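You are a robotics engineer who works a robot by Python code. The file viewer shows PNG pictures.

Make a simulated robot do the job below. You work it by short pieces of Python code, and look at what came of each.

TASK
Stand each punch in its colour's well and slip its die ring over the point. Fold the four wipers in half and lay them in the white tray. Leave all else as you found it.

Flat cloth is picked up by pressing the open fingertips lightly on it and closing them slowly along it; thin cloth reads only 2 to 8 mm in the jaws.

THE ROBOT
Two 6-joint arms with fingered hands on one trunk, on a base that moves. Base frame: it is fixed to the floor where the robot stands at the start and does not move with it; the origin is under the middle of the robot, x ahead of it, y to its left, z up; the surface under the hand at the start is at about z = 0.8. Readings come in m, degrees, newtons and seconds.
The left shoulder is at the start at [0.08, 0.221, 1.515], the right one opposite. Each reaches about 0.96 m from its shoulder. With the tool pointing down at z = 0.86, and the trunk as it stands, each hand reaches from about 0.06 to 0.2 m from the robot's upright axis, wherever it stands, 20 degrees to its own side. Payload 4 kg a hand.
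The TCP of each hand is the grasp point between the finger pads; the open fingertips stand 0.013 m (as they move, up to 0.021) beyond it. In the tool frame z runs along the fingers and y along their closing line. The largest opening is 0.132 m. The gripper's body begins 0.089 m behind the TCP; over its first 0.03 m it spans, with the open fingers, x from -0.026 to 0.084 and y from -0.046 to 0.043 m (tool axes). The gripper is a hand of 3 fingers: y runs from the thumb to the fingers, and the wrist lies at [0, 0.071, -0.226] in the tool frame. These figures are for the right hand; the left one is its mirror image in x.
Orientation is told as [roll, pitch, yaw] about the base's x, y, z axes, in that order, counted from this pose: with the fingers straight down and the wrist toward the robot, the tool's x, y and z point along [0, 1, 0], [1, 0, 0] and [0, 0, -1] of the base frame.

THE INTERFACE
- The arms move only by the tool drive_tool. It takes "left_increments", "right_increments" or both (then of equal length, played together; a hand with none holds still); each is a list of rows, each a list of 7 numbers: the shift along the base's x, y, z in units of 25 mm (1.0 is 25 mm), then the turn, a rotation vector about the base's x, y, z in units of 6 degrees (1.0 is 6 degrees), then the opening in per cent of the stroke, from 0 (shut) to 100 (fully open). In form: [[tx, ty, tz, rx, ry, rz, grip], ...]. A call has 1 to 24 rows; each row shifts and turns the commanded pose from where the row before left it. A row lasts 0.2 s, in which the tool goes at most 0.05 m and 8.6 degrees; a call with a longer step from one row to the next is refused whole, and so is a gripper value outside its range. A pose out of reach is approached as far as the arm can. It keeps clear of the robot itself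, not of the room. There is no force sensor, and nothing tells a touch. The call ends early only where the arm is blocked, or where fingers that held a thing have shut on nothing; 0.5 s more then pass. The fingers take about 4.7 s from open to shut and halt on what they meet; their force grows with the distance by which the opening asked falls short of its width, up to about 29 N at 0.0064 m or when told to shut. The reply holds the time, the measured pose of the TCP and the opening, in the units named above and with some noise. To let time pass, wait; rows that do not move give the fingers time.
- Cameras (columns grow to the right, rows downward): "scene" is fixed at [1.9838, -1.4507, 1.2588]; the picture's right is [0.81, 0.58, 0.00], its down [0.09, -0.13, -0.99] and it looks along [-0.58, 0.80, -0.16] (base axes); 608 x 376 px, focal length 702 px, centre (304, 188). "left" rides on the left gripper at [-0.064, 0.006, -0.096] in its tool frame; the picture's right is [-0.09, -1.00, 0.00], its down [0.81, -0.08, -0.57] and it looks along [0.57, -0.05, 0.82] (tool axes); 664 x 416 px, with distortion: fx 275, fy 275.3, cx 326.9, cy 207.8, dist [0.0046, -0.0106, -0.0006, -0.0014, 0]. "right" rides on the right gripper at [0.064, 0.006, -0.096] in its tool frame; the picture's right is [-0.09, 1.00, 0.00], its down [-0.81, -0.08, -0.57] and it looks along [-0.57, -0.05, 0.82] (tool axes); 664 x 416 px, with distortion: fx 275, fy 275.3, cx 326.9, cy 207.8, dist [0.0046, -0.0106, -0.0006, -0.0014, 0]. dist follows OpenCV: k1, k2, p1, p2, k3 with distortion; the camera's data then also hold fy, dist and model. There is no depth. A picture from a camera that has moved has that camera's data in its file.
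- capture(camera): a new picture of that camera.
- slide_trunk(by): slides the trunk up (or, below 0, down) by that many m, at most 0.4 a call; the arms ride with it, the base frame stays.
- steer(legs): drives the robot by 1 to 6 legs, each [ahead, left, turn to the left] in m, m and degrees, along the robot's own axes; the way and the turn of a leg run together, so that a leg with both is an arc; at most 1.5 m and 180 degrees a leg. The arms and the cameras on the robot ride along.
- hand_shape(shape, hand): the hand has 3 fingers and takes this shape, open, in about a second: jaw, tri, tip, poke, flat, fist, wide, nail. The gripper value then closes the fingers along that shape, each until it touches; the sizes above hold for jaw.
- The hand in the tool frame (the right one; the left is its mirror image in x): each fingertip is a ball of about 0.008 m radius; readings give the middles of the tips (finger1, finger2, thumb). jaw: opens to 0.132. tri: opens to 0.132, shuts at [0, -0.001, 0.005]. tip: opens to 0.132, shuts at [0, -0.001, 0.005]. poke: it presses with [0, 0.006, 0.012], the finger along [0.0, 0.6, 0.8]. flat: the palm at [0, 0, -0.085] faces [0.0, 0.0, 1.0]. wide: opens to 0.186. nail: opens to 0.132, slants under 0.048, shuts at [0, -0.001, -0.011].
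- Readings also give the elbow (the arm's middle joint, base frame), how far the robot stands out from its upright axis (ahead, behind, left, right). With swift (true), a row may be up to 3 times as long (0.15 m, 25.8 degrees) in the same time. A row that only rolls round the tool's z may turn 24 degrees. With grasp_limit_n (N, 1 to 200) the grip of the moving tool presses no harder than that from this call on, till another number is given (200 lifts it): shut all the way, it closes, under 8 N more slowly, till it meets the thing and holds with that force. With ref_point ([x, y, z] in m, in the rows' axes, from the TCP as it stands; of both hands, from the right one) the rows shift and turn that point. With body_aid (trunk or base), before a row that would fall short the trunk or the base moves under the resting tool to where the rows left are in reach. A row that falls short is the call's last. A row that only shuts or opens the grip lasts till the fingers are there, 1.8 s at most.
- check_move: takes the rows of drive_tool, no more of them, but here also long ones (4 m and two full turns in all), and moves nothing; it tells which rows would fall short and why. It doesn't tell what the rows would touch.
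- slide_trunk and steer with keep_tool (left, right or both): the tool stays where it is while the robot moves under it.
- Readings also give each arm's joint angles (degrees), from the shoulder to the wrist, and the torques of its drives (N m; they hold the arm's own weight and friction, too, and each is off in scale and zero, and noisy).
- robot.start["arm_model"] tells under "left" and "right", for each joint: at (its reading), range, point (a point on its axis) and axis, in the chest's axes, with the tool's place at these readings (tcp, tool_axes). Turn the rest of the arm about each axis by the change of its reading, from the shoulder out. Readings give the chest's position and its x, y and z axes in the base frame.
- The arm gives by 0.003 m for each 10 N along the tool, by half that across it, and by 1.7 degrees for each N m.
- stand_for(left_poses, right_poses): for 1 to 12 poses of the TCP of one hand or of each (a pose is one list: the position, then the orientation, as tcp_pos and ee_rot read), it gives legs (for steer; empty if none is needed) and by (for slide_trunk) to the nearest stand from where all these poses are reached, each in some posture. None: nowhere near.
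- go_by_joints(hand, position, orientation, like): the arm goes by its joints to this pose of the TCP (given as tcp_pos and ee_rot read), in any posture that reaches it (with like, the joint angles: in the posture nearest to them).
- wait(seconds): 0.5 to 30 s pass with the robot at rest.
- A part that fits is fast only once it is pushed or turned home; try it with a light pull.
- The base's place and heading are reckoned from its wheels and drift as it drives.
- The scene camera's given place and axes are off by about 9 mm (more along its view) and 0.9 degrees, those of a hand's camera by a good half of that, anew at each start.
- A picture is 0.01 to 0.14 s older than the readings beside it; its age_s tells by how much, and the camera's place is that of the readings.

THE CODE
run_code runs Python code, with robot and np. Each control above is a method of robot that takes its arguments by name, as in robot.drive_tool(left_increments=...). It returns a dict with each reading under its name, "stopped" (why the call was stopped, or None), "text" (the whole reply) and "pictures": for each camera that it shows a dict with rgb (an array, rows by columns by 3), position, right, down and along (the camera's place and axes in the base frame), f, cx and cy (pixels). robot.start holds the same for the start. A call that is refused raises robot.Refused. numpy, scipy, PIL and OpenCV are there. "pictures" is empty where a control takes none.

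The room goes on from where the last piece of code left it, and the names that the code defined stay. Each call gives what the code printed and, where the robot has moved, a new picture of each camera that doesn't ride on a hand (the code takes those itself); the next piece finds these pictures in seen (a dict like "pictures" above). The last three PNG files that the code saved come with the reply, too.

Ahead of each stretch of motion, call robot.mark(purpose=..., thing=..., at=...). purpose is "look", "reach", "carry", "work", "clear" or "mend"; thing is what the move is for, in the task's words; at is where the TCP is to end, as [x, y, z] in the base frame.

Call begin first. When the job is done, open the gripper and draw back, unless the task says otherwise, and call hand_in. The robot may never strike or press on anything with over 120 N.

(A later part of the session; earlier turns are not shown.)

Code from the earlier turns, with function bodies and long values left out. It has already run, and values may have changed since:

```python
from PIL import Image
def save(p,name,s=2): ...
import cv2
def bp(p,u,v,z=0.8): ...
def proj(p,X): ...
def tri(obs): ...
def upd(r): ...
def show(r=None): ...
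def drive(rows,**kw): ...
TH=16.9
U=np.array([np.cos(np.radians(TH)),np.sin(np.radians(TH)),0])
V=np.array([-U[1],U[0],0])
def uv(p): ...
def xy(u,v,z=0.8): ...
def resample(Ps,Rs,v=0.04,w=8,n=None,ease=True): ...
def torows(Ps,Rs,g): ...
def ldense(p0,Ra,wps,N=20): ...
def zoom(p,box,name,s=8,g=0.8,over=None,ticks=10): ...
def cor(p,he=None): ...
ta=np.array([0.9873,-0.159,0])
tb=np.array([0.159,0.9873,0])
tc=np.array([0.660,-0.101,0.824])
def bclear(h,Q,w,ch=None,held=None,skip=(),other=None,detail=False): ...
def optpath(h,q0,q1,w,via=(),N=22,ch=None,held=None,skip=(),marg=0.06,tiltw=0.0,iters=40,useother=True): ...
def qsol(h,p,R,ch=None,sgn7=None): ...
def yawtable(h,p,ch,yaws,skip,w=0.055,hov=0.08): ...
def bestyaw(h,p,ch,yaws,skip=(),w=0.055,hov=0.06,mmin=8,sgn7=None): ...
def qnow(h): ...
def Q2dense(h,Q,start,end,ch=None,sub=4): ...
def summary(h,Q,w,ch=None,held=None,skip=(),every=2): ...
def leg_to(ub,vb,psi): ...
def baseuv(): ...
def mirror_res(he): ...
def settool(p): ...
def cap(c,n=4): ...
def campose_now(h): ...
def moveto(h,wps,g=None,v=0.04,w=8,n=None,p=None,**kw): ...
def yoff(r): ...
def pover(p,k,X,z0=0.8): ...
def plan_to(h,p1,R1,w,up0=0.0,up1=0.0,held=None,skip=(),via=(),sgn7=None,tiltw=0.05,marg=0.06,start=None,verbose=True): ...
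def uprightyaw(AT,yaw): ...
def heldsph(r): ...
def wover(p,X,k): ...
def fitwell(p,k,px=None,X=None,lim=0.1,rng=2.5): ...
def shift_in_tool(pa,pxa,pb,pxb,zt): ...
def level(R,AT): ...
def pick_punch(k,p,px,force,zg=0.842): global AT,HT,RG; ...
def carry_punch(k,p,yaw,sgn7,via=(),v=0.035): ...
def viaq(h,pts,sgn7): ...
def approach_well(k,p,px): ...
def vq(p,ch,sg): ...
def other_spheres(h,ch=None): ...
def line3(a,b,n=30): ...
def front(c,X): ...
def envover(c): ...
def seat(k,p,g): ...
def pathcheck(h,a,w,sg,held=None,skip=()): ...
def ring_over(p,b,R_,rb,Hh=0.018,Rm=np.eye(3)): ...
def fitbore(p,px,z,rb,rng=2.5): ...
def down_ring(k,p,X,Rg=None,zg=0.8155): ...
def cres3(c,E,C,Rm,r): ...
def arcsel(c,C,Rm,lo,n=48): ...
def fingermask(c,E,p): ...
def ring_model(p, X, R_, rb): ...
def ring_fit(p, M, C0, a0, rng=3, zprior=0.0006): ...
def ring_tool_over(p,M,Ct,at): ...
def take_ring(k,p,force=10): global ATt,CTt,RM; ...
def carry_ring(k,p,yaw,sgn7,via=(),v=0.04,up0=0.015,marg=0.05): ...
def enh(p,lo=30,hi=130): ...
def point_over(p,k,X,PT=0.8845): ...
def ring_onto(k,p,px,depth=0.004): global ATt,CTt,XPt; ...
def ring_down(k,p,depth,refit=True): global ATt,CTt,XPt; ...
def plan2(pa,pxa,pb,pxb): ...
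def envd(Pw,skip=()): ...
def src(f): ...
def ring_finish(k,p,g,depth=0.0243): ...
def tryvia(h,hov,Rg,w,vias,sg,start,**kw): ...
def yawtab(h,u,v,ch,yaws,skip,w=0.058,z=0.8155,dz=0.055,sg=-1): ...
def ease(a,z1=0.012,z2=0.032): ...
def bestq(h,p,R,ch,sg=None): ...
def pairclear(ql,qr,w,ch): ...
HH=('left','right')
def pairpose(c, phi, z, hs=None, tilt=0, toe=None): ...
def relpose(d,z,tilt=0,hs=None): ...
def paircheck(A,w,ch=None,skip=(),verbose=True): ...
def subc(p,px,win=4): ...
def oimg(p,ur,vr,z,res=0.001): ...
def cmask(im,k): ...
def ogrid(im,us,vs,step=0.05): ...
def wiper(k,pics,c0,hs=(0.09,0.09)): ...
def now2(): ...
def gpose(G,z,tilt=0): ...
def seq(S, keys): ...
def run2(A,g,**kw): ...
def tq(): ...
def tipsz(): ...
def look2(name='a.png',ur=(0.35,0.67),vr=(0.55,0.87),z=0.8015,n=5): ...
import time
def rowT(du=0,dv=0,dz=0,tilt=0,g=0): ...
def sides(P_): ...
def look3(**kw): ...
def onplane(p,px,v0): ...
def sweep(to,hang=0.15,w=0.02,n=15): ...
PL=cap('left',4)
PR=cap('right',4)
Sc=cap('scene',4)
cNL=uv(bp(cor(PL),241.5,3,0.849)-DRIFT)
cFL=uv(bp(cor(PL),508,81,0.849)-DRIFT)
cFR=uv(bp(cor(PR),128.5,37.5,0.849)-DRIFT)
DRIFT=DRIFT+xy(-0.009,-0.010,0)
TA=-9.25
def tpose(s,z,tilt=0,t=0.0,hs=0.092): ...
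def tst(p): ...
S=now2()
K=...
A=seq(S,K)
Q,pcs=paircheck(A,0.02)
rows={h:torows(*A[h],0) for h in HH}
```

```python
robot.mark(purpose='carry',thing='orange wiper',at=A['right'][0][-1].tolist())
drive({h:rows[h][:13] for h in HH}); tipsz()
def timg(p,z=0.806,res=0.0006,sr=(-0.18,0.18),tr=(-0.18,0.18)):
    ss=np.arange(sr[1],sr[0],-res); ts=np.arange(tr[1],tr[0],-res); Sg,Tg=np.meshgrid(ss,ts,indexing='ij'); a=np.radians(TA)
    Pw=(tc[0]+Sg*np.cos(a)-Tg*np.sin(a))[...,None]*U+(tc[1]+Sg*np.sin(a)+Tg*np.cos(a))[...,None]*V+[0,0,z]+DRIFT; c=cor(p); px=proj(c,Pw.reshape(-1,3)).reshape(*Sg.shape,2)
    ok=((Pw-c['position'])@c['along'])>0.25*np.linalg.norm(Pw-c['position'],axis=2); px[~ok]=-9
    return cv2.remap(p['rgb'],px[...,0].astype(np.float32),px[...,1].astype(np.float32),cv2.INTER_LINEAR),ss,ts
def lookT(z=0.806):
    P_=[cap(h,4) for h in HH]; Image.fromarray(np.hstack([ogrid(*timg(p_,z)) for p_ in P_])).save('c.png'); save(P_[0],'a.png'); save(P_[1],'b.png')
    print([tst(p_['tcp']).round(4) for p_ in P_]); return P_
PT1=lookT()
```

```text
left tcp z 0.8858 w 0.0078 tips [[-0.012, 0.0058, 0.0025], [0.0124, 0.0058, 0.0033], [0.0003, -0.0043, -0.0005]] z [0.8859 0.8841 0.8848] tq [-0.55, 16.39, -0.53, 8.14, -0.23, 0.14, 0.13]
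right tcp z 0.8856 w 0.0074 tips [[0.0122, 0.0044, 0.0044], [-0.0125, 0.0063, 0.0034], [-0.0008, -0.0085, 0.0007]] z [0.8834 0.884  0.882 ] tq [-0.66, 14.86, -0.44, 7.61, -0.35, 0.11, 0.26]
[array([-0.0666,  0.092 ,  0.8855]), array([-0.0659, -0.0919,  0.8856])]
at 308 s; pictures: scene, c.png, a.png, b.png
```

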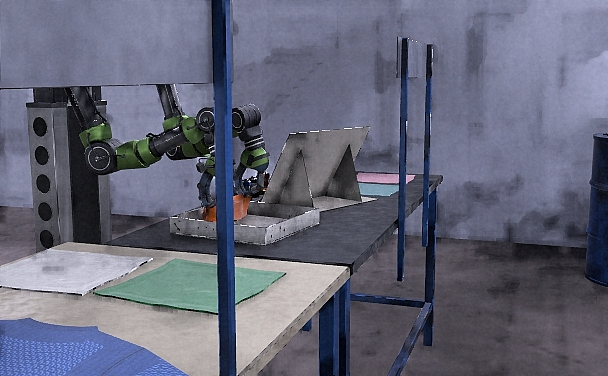

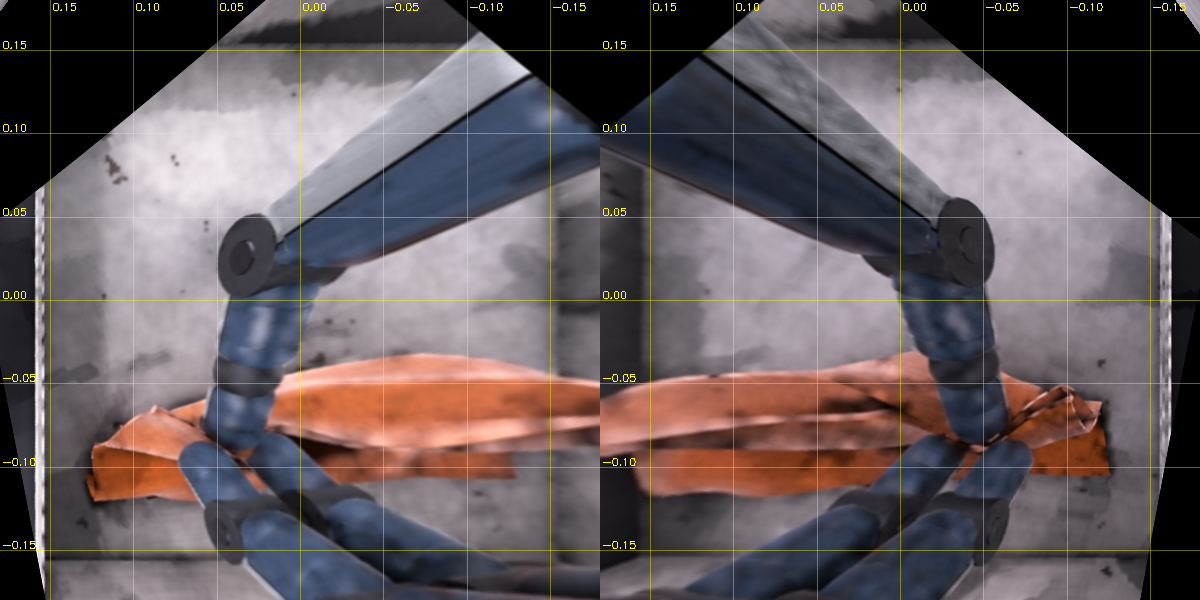

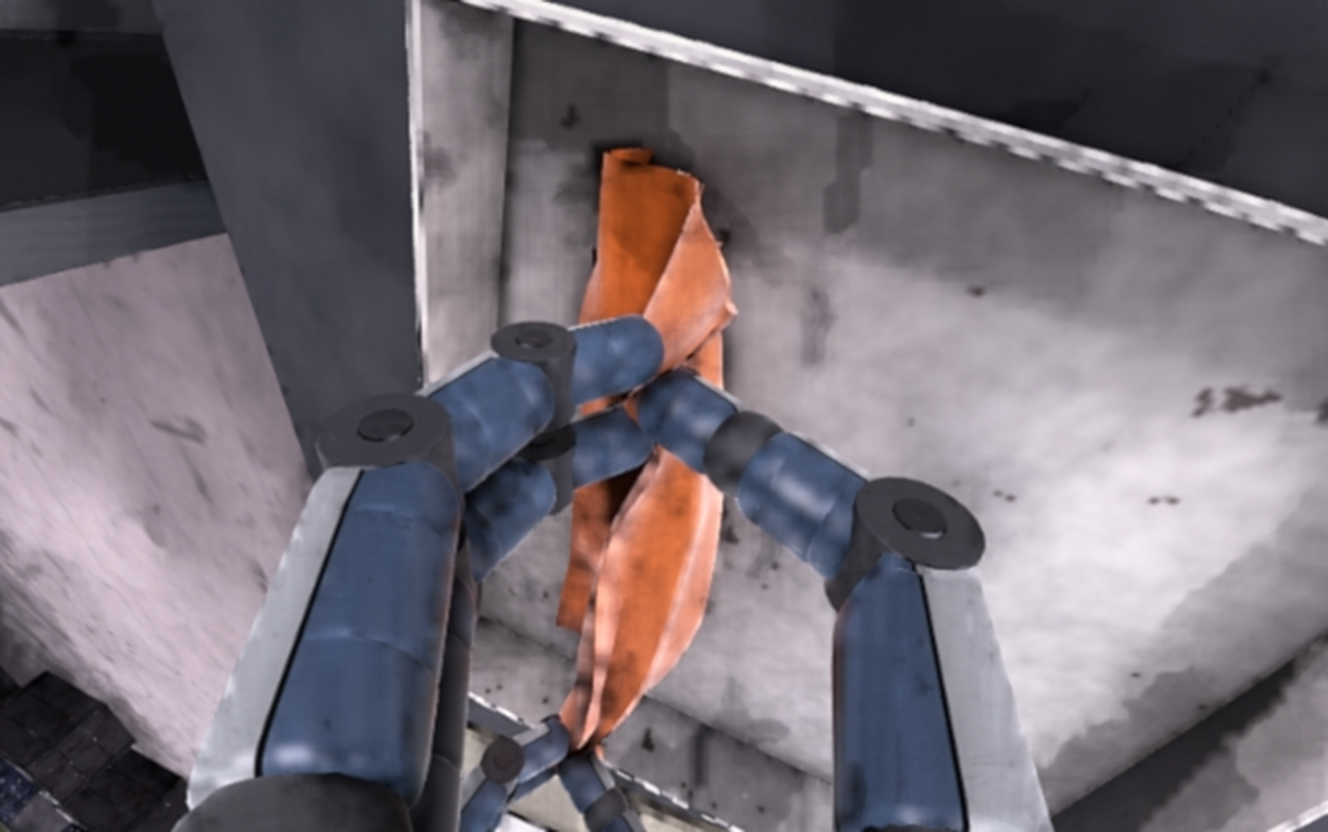

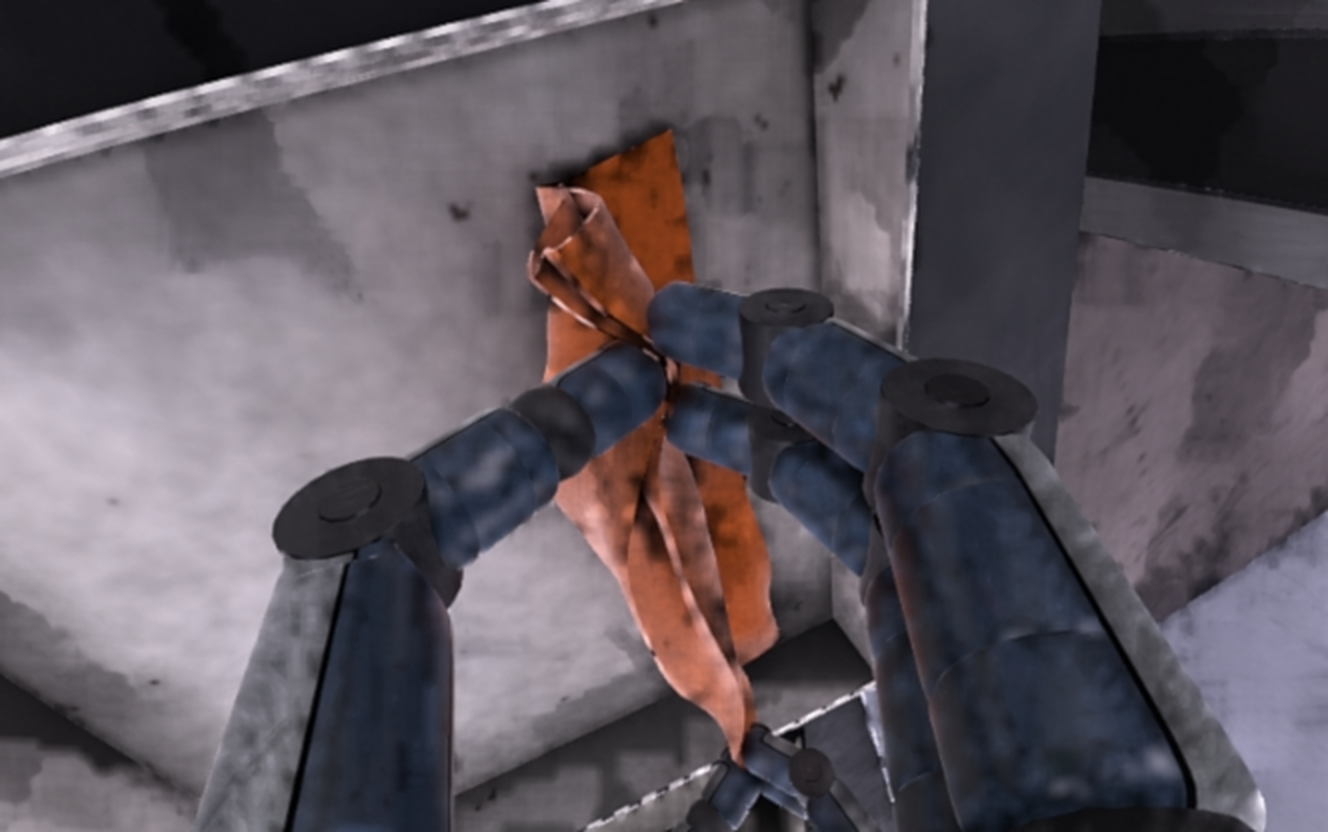

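```python
a_=zoom(PT1[0],(270,60,390,200),None,6,g=0.6); b_=zoom(PT1[1],(245,50,365,190),None,6,g=0.6)
Image.fromarray(np.hstack([a_,b_])).save('a.png')
a_=zoom(PT1[0],(260,220,380,390),None,5,g=0.6); b_=zoom(PT1[1],(270,220,400,390),None,5,g=0.6)
Image.fromarray(np.hstack([a_,b_])).save('b.png')
Sc=cap('scene',6); zoom(Sc,(170,160,290,240),'c.png',10,g=0.7);
```

```text
at 308 s; pictures: a.png, b.png, c.png
```

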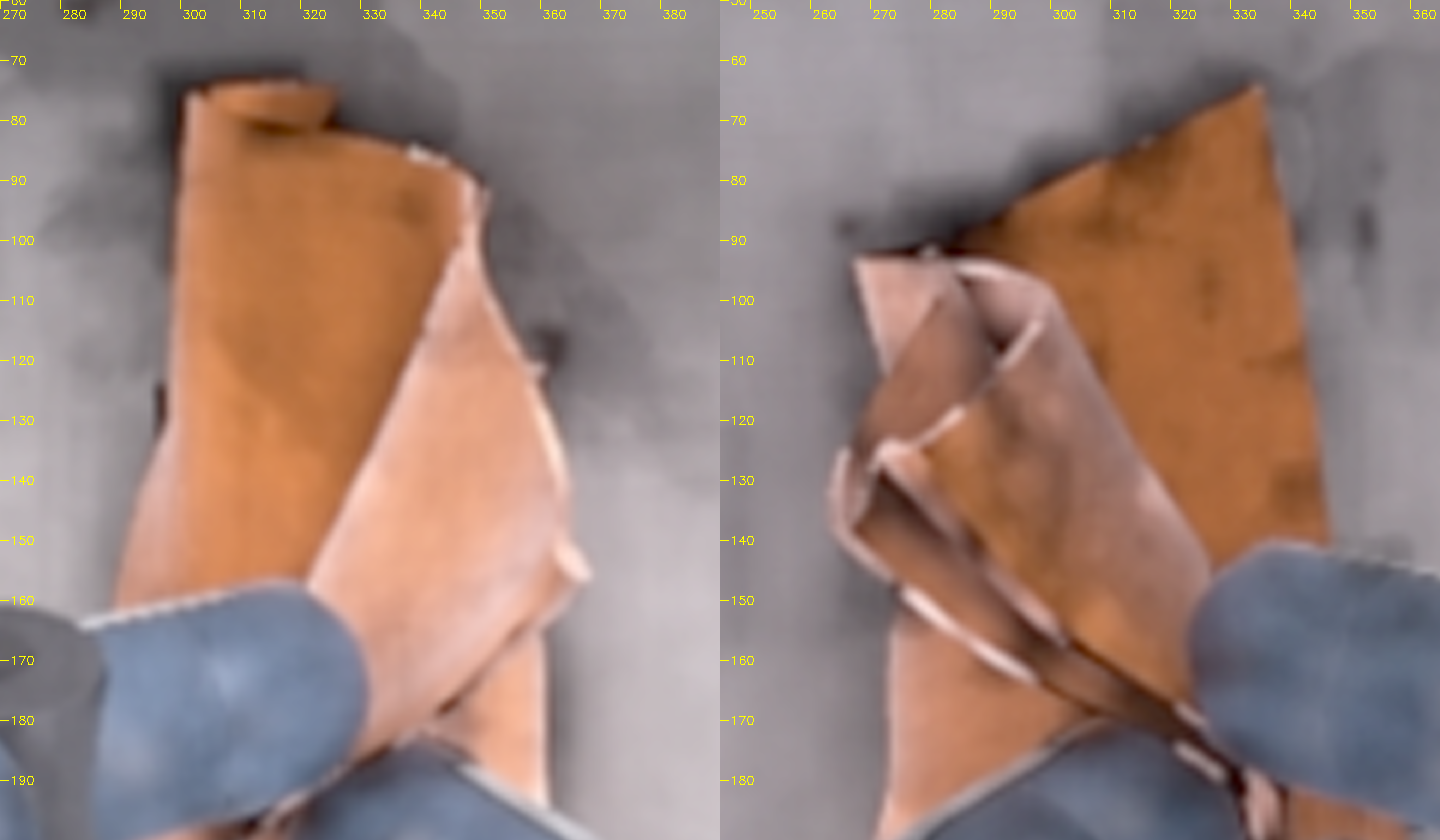

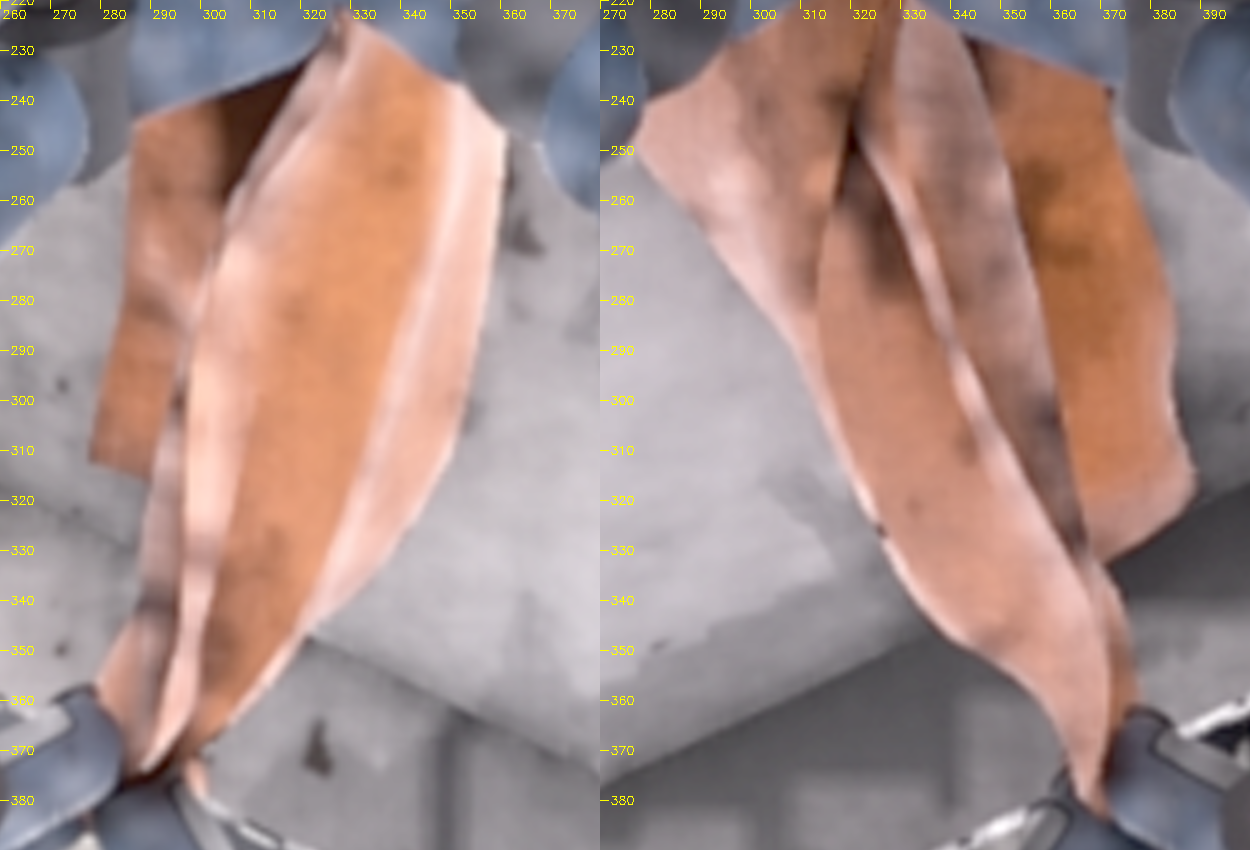

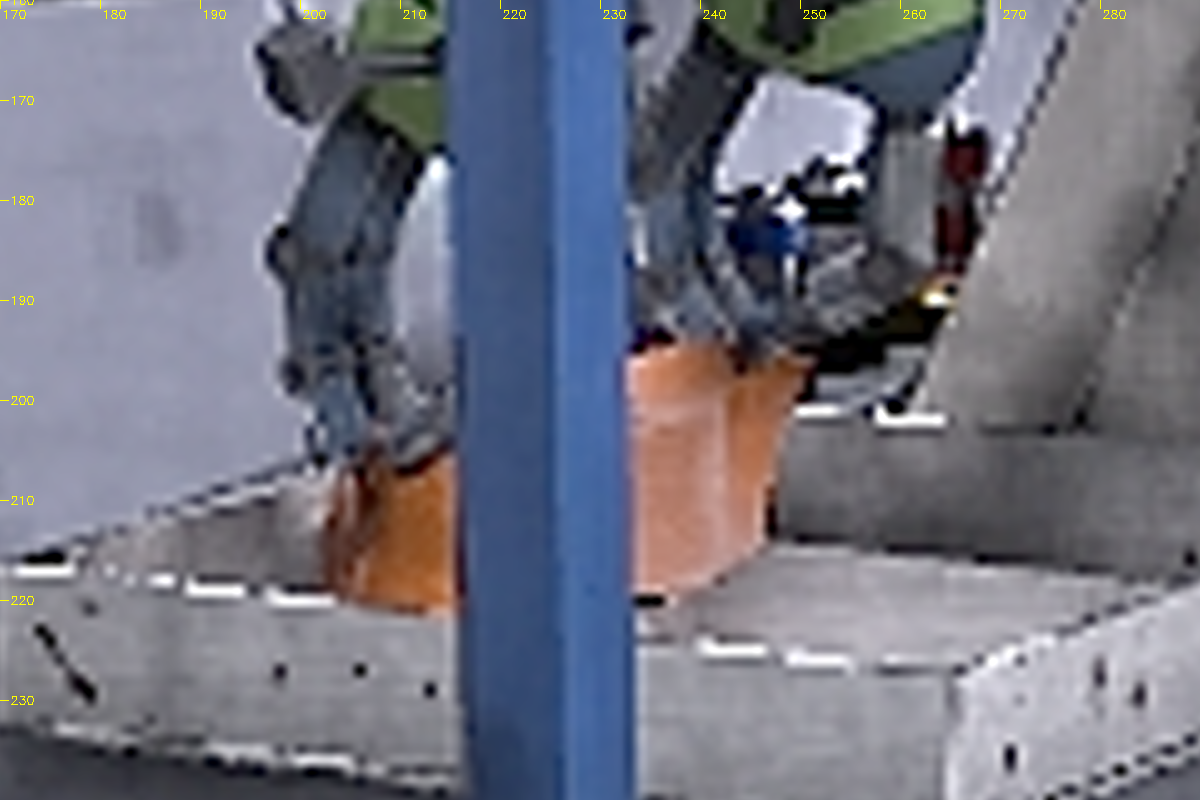

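```python
S=now2(); A=seq(S,[(tpose(-0.045,0.900,-18),2),(tpose(0.0,0.903,-14),3)])
paircheck(A,0.02); robot.mark(purpose='carry',thing='orange wiper',at=tpose(0.075,0.83)['right'][0].tolist())
run2(A,0); PT2=lookT()
```

```text
5 rows {'pair': 0.051, 'left': ((0.057, 'tray', 'tip'), 11.9, 2.0), 'right': ((0.059, 'tray', 'tip'), 11.4, 2.0)}
[array([0.0008, 0.0914, 0.9031]), array([ 0.0005, -0.0924,  0.9031])]
at 309 s; pictures: scene, c.png, a.png, b.png
```

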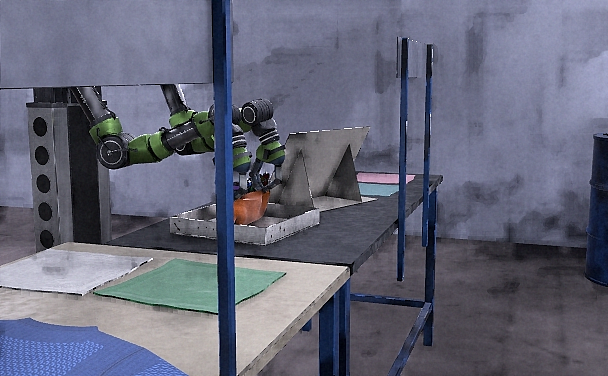

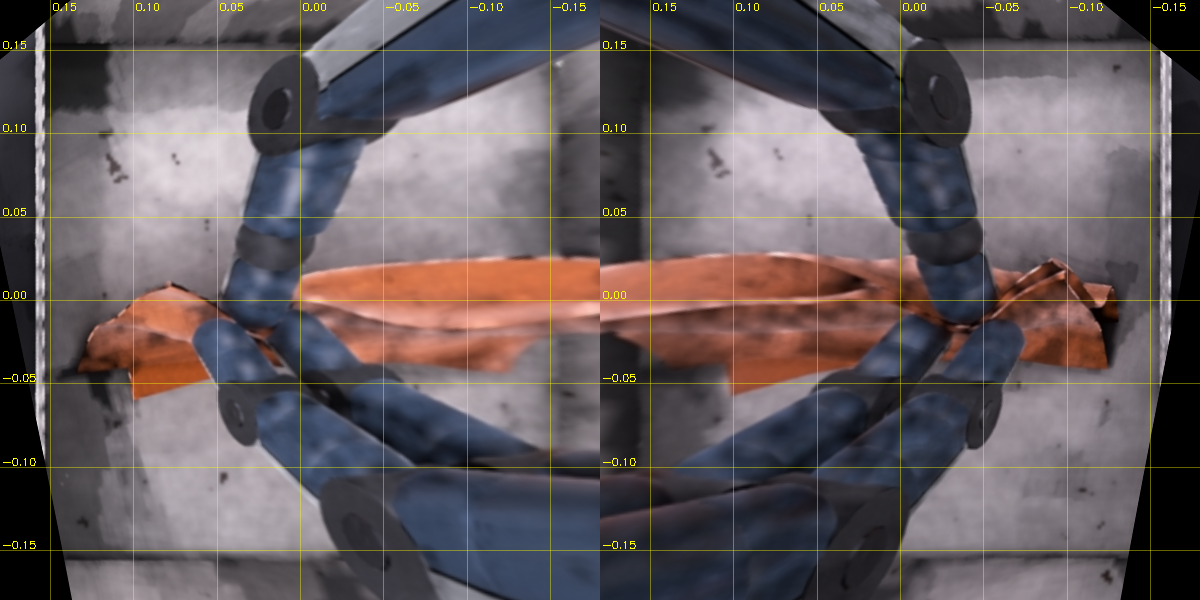

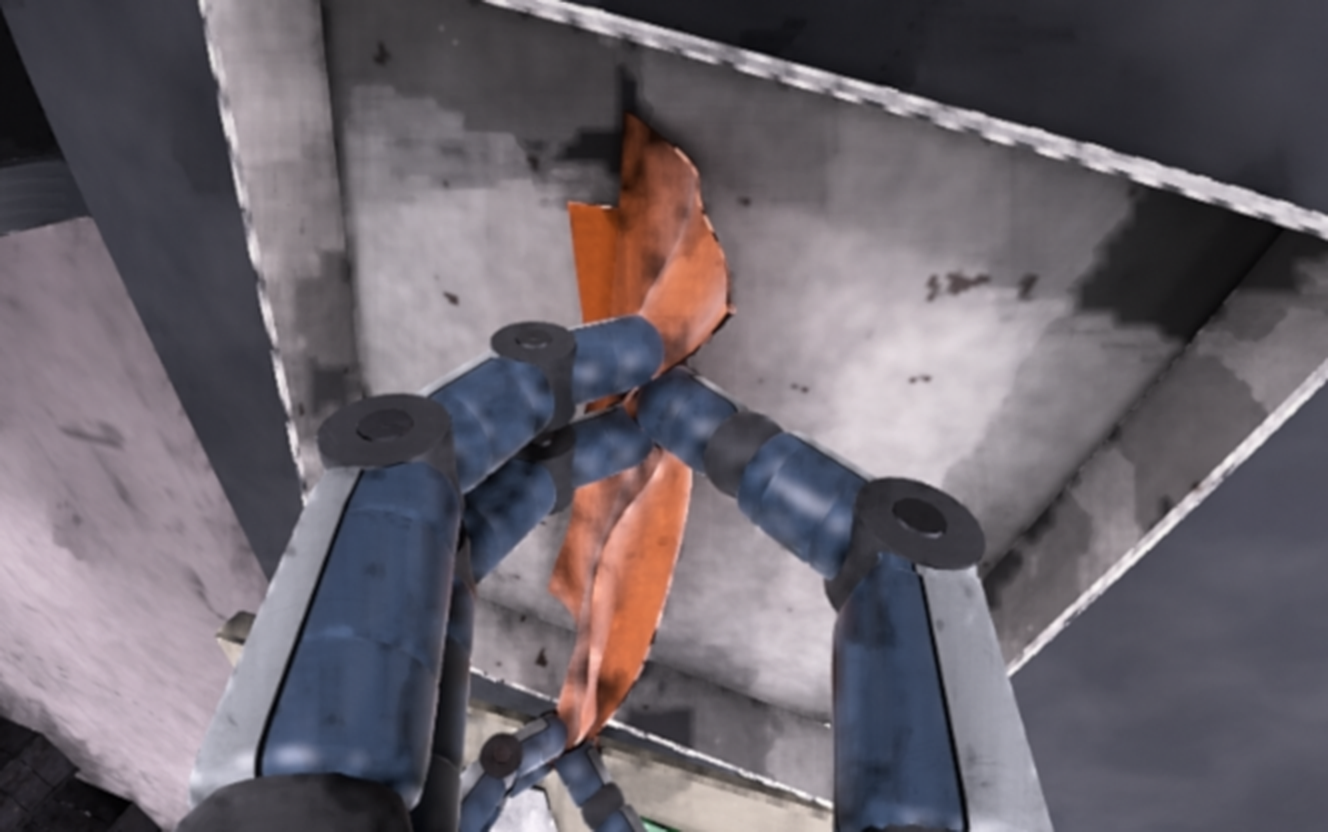

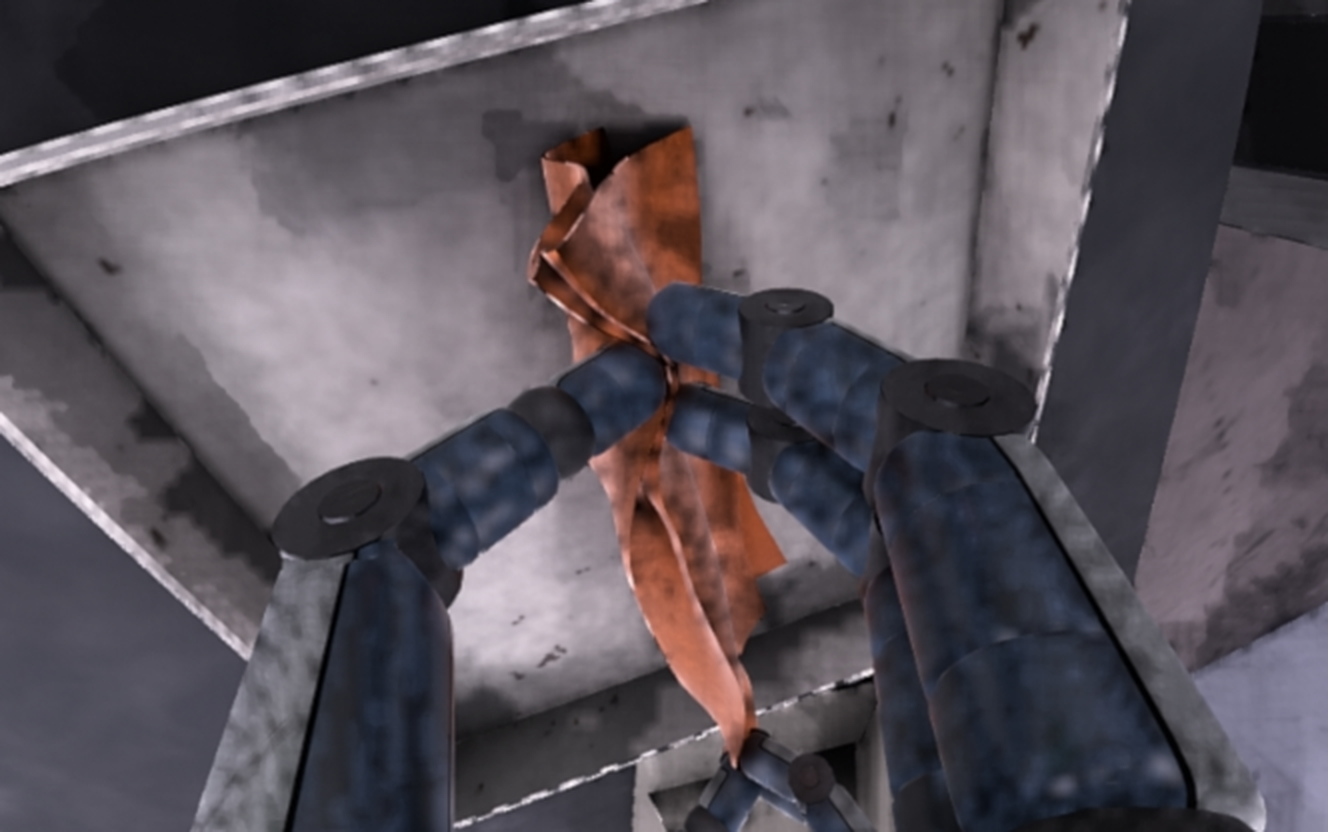

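```python
S=now2()
for s,z,t in [(0.085,0.83,-6),(0.08,0.83,-10),(0.075,0.83,-14),(0.085,0.835,-10)]:
    T=tpose(s,z,t); print(s,z,t,[bclear(h,qsol(h,*T[h],None,-1)[None],0.033,skip=['table'],detail=True) for h in HH])
A=seq(S,[(tpose(0.045,0.868,-14),4),(tpose(0.08,0.832,-10),4)]); paircheck(A,0.02,skip=['table'])
run2(A,0); PT3=lookT()
```

```text
0.085 0.83 -6 [[(0.013, 'tray', 'knuck')], [(0.013, 'tray', 'knuck')]]
0.08 0.83 -10 [[(0.011, 'tray', 'knuck')], [(0.011, 'tray', 'knuck')]]
0.075 0.83 -14 [[(0.01, 'tray', 'knuck')], [(0.01, 'tray', 'knuck')]]
0.085 0.835 -10 [[(0.012, 'tray', 'knuck')], [(0.013, 'tray', 'knuck')]]
8 rows {'pair': 0.051, 'left': ((0.015, 'tray', 'knuck'), 11.9, 4.0), 'right': ((0.015, 'tray', 'knuck'), 11.3, 3.9)}
[array([0.0805, 0.0924, 0.8319]), array([ 0.08  , -0.0916,  0.832 ])]
at 311 s; pictures: scene, c.png, a.png, b.png
```

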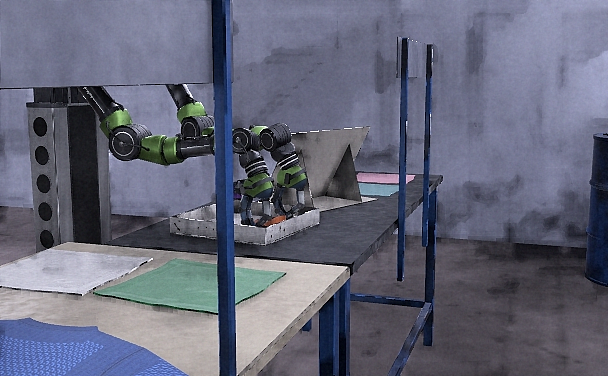

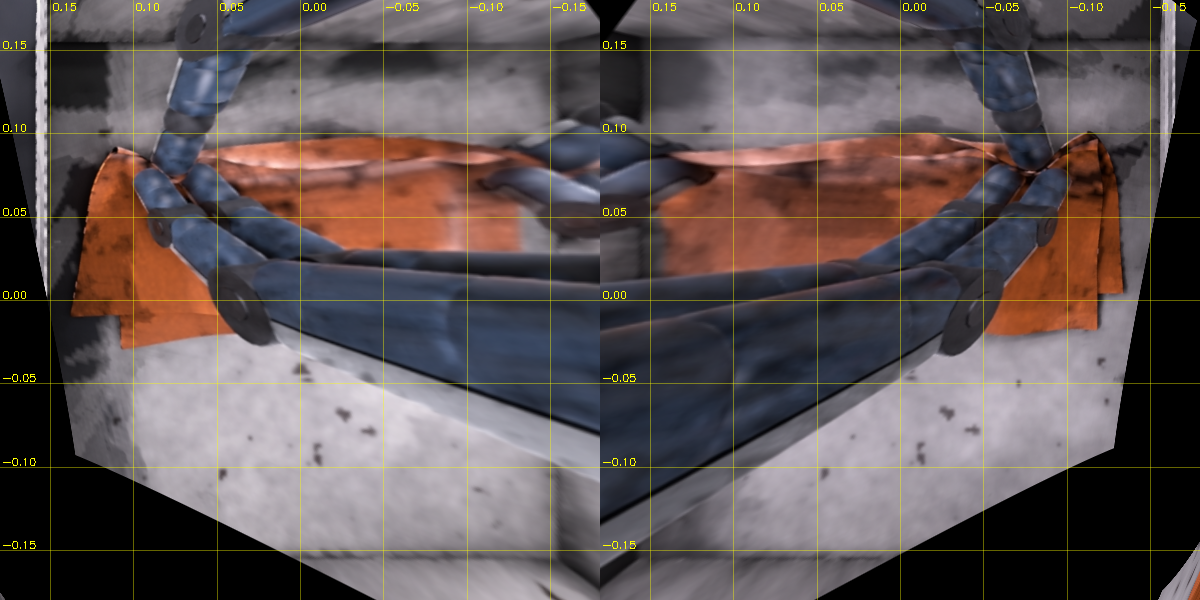

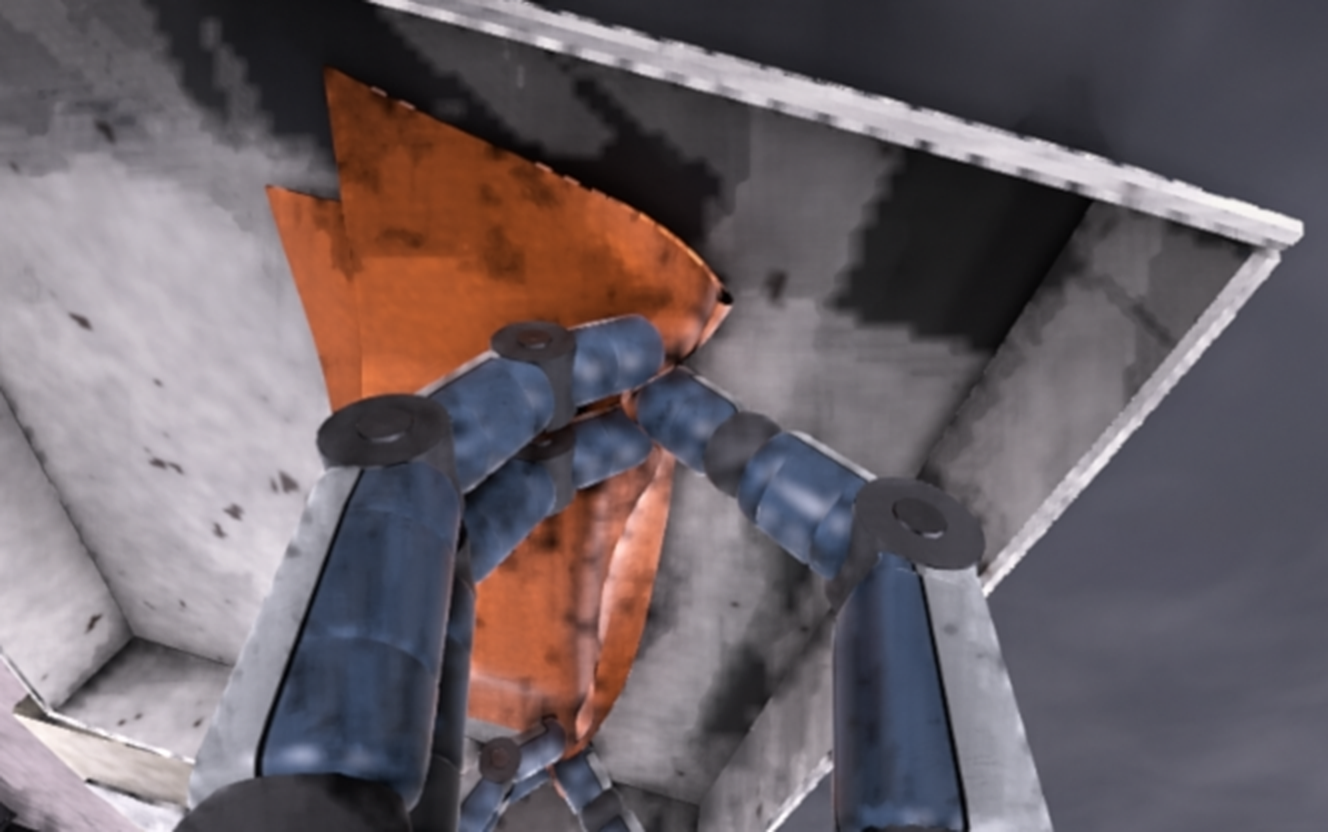

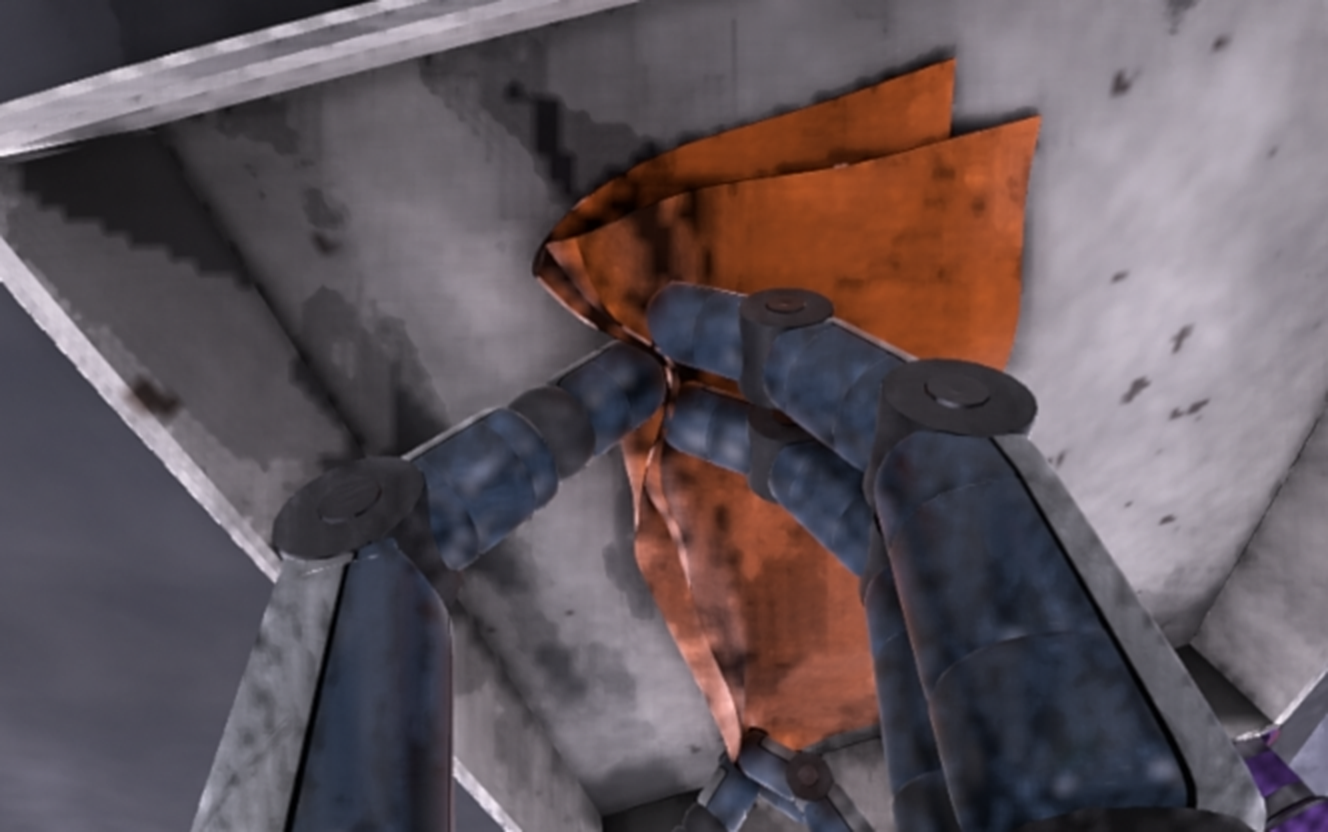

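```python
robot.mark(purpose='clear',thing='orange wiper',at=tpose(0.03,0.95)['right'][0].tolist())
drive({h:[rowT(g=24)] for h in HH}); tipsz(); PT4=[cap(h,2) for h in HH]
S=now2(); A=seq(S,[(tpose(0.085,0.845,-9),1),(tpose(0.085,0.875,-6),2),(tpose(0.05,0.93,0),3)]); paircheck(A,0.033,skip=['table'])
run2(A,np.r_[24,24,24,35,45,55]); time.sleep(1.0); PT5=lookT()
```

```text
left tcp z 0.8314 w 0.0308 tips [[-0.0125, 0.0241, 0.0049], [0.0114, 0.0245, 0.0047], [0.0, -0.0246, 0.0037]] z [0.831  0.8307 0.8236] tq [-0.03, 20.86, -0.75, 8.66, -0.21, 0.23, 0.1]
right tcp z 0.8313 w 0.0329 tips [[0.0122, 0.0238, 0.0049], [-0.0121, 0.0236, 0.0056], [-0.0008, -0.0258, 0.0044]] z [0.8308 0.8295 0.8226] tq [-0.63, 20.35, -0.5, 7.59, -0.21, 0.28, 0.16]
6 rows {'pair': 0.05, 'left': ((0.012, 'tray', 'knuck'), 12.9, 7.3), 'right': ((0.013, 'tray', 'knuck'), 12.3, 7.1)}
[array([0.0498, 0.0919, 0.9303]), array([ 0.0504, -0.0925,  0.9297])]
at 314 s; pictures: scene, c.png, a.png, b.png
```

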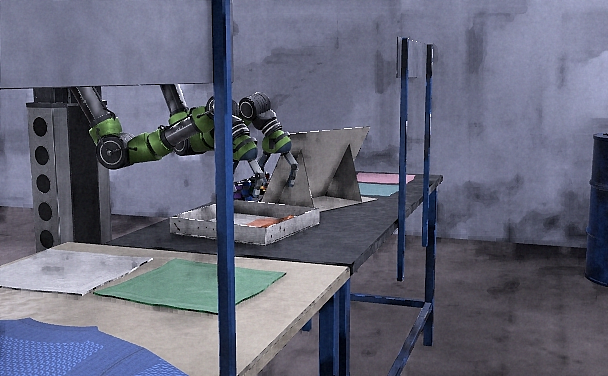

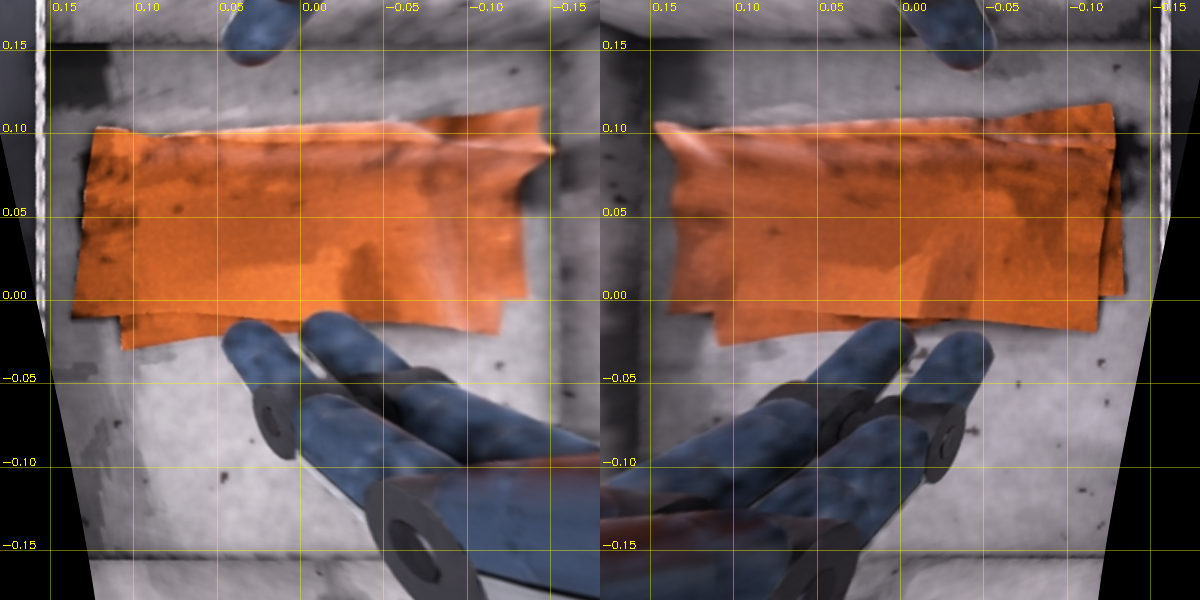

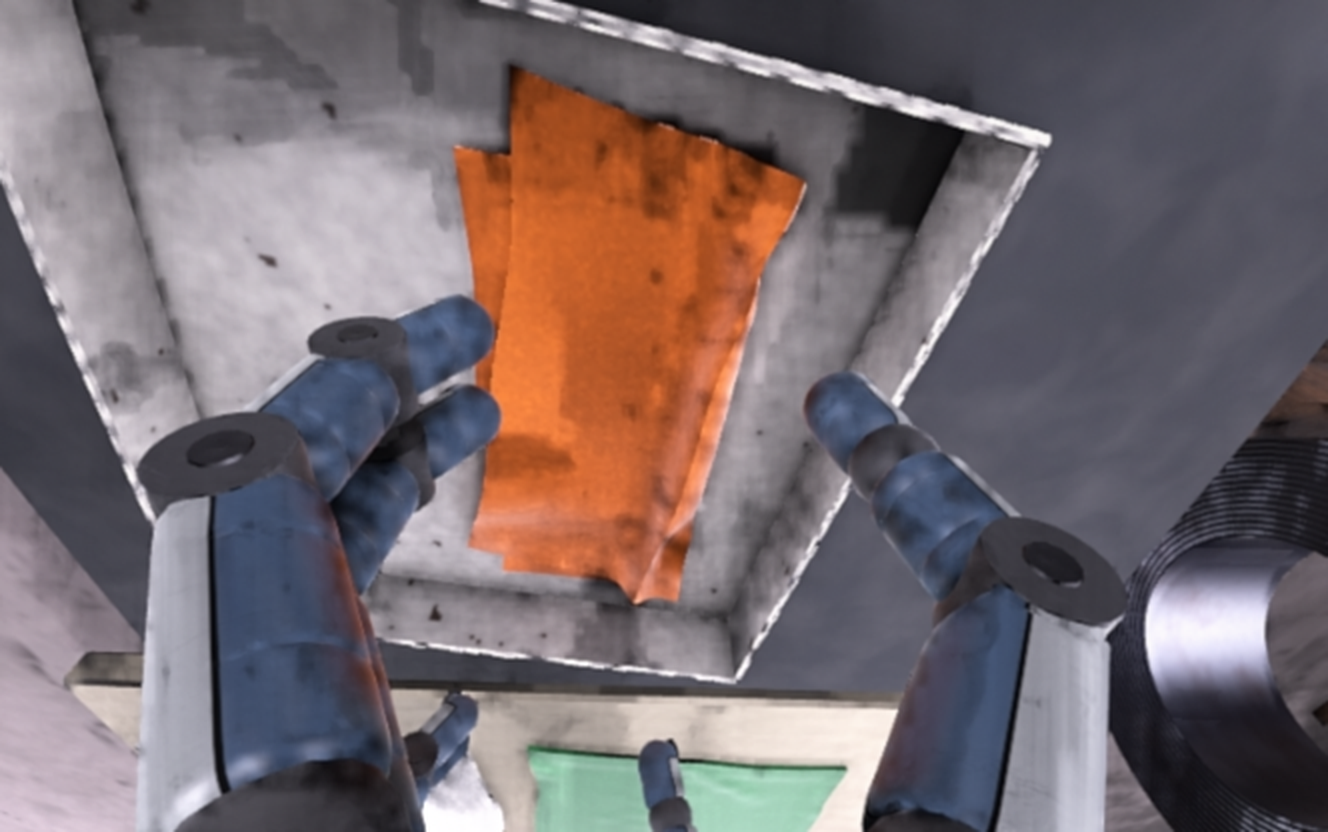

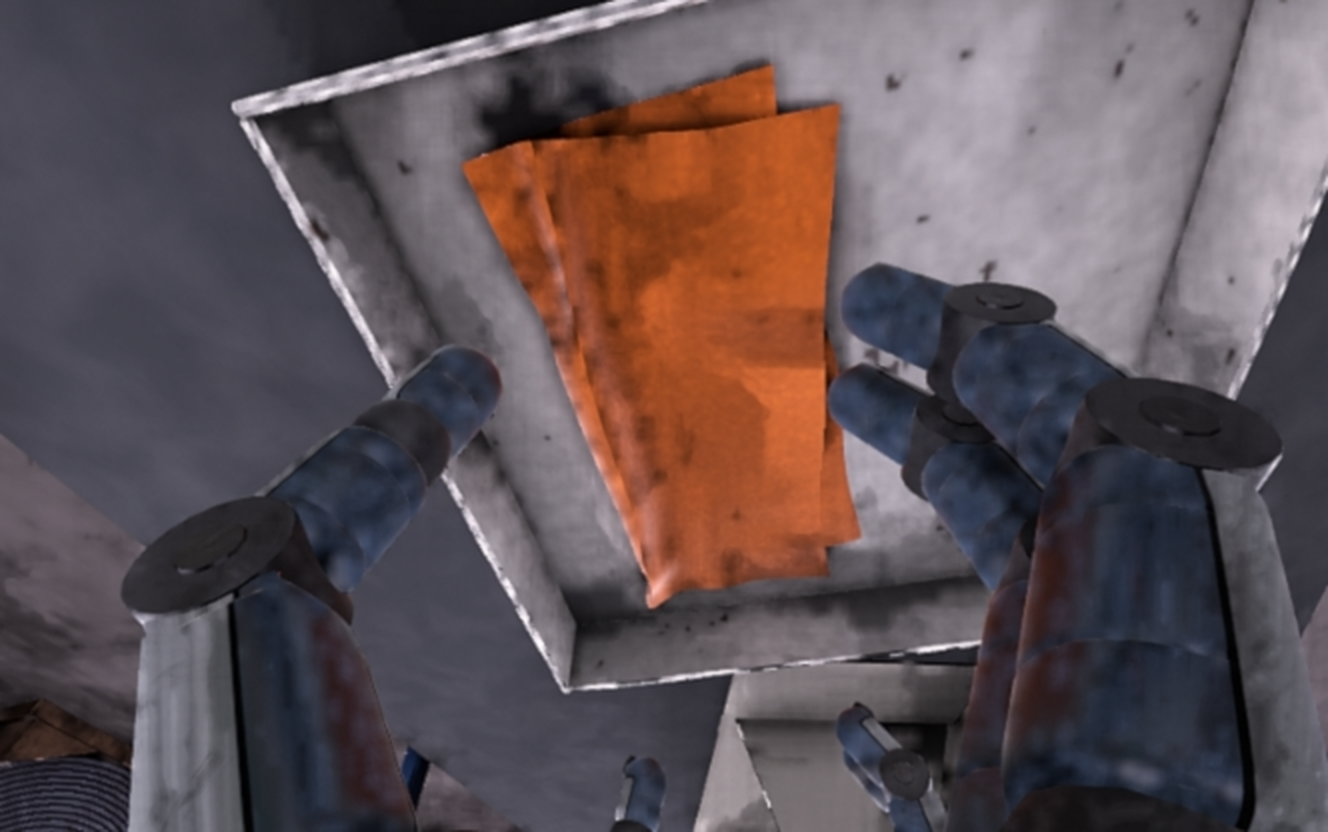

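```python
def tw(s,t,z):
    a=np.radians(TA); return xy(tc[0]+s*np.cos(a)-t*np.sin(a),tc[1]+s*np.sin(a)+t*np.cos(a),z)+DRIFT
def thumbpose(h,s,t,zb,tilt=-5,y=-0.045):
    R_=tpose(0,0.9,tilt)[h][1]; return (tw(s,t,zb+0.009)-R_@[0,y,0.004],R_)
h='left'; p0=cap(h,1)
robot.mark(purpose='work',thing='orange wiper',at=thumbpose(h,-0.012,0.078,0.805)[0].tolist())
wps=[thumbpose(h,0.010,0.09,0.83),thumbpose(h,0.010,0.09,0.811)]
print(bclear(h,np.array([qsol(h,*w_,None,-1) for w_ in wps]),0.073,skip=['table'],other=other_spheres(h),detail=True))
Ps,Rs=resample(*ldense(p0['tcp'],p0['R'],wps),v=0.03); Ps=list(Ps)+[Ps[-1]-[0,0,0.003],Ps[-1]-[0,0,0.0055]]; Rs=list(Rs)+[Rs[-1]]*2
drive({h:torows(Ps,Rs,55)}); tipsz(); print('commanded',Ps[-1][2])
```

```text
[(0.054, 'tray', 'fing'), (0.053, 'tray', 'knuck')]
left tcp z 0.8239 w 0.0722 tips [[-0.012, 0.0434, 0.0052], [0.0122, 0.0446, 0.006], [0.0003, -0.0452, 0.0039]] z [0.8227 0.8217 0.816 ] tq [-0.16, 12.5, -0.61, 7.58, -0.25, 0.19, 0.12]
right tcp z 0.9297 w 0.0722 tips [[0.0122, 0.0444, 0.0051], [-0.0131, 0.0443, 0.0058], [0.0, -0.0454, 0.0039]] z [0.9248 0.924  0.9256] tq [-0.7, 17.25, -0.21, 7.72, -0.21, 0.42, 0.2]
commanded 0.8223775531599604
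at 316 s; pictures: scene
```

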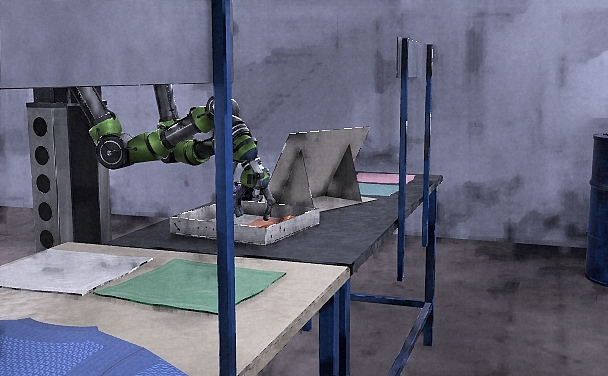

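```python
def rowS(ds=0,dt=0,dz=0,g=0):
    d=(tw(ds,dt,dz)-tw(0,0,0))/0.025; return [float(x) for x in np.r_[d,0,0,0,g]]
drive({'left':[rowS(-0.004,-0.0023,0,55)]*3}); PT6=lookT()
```

```text
[array([-0.0456,  0.0777,  0.8234]), array([ 0.0499, -0.0924,  0.9299])]
at 317 s; pictures: scene, c.png, a.png, b.png
```

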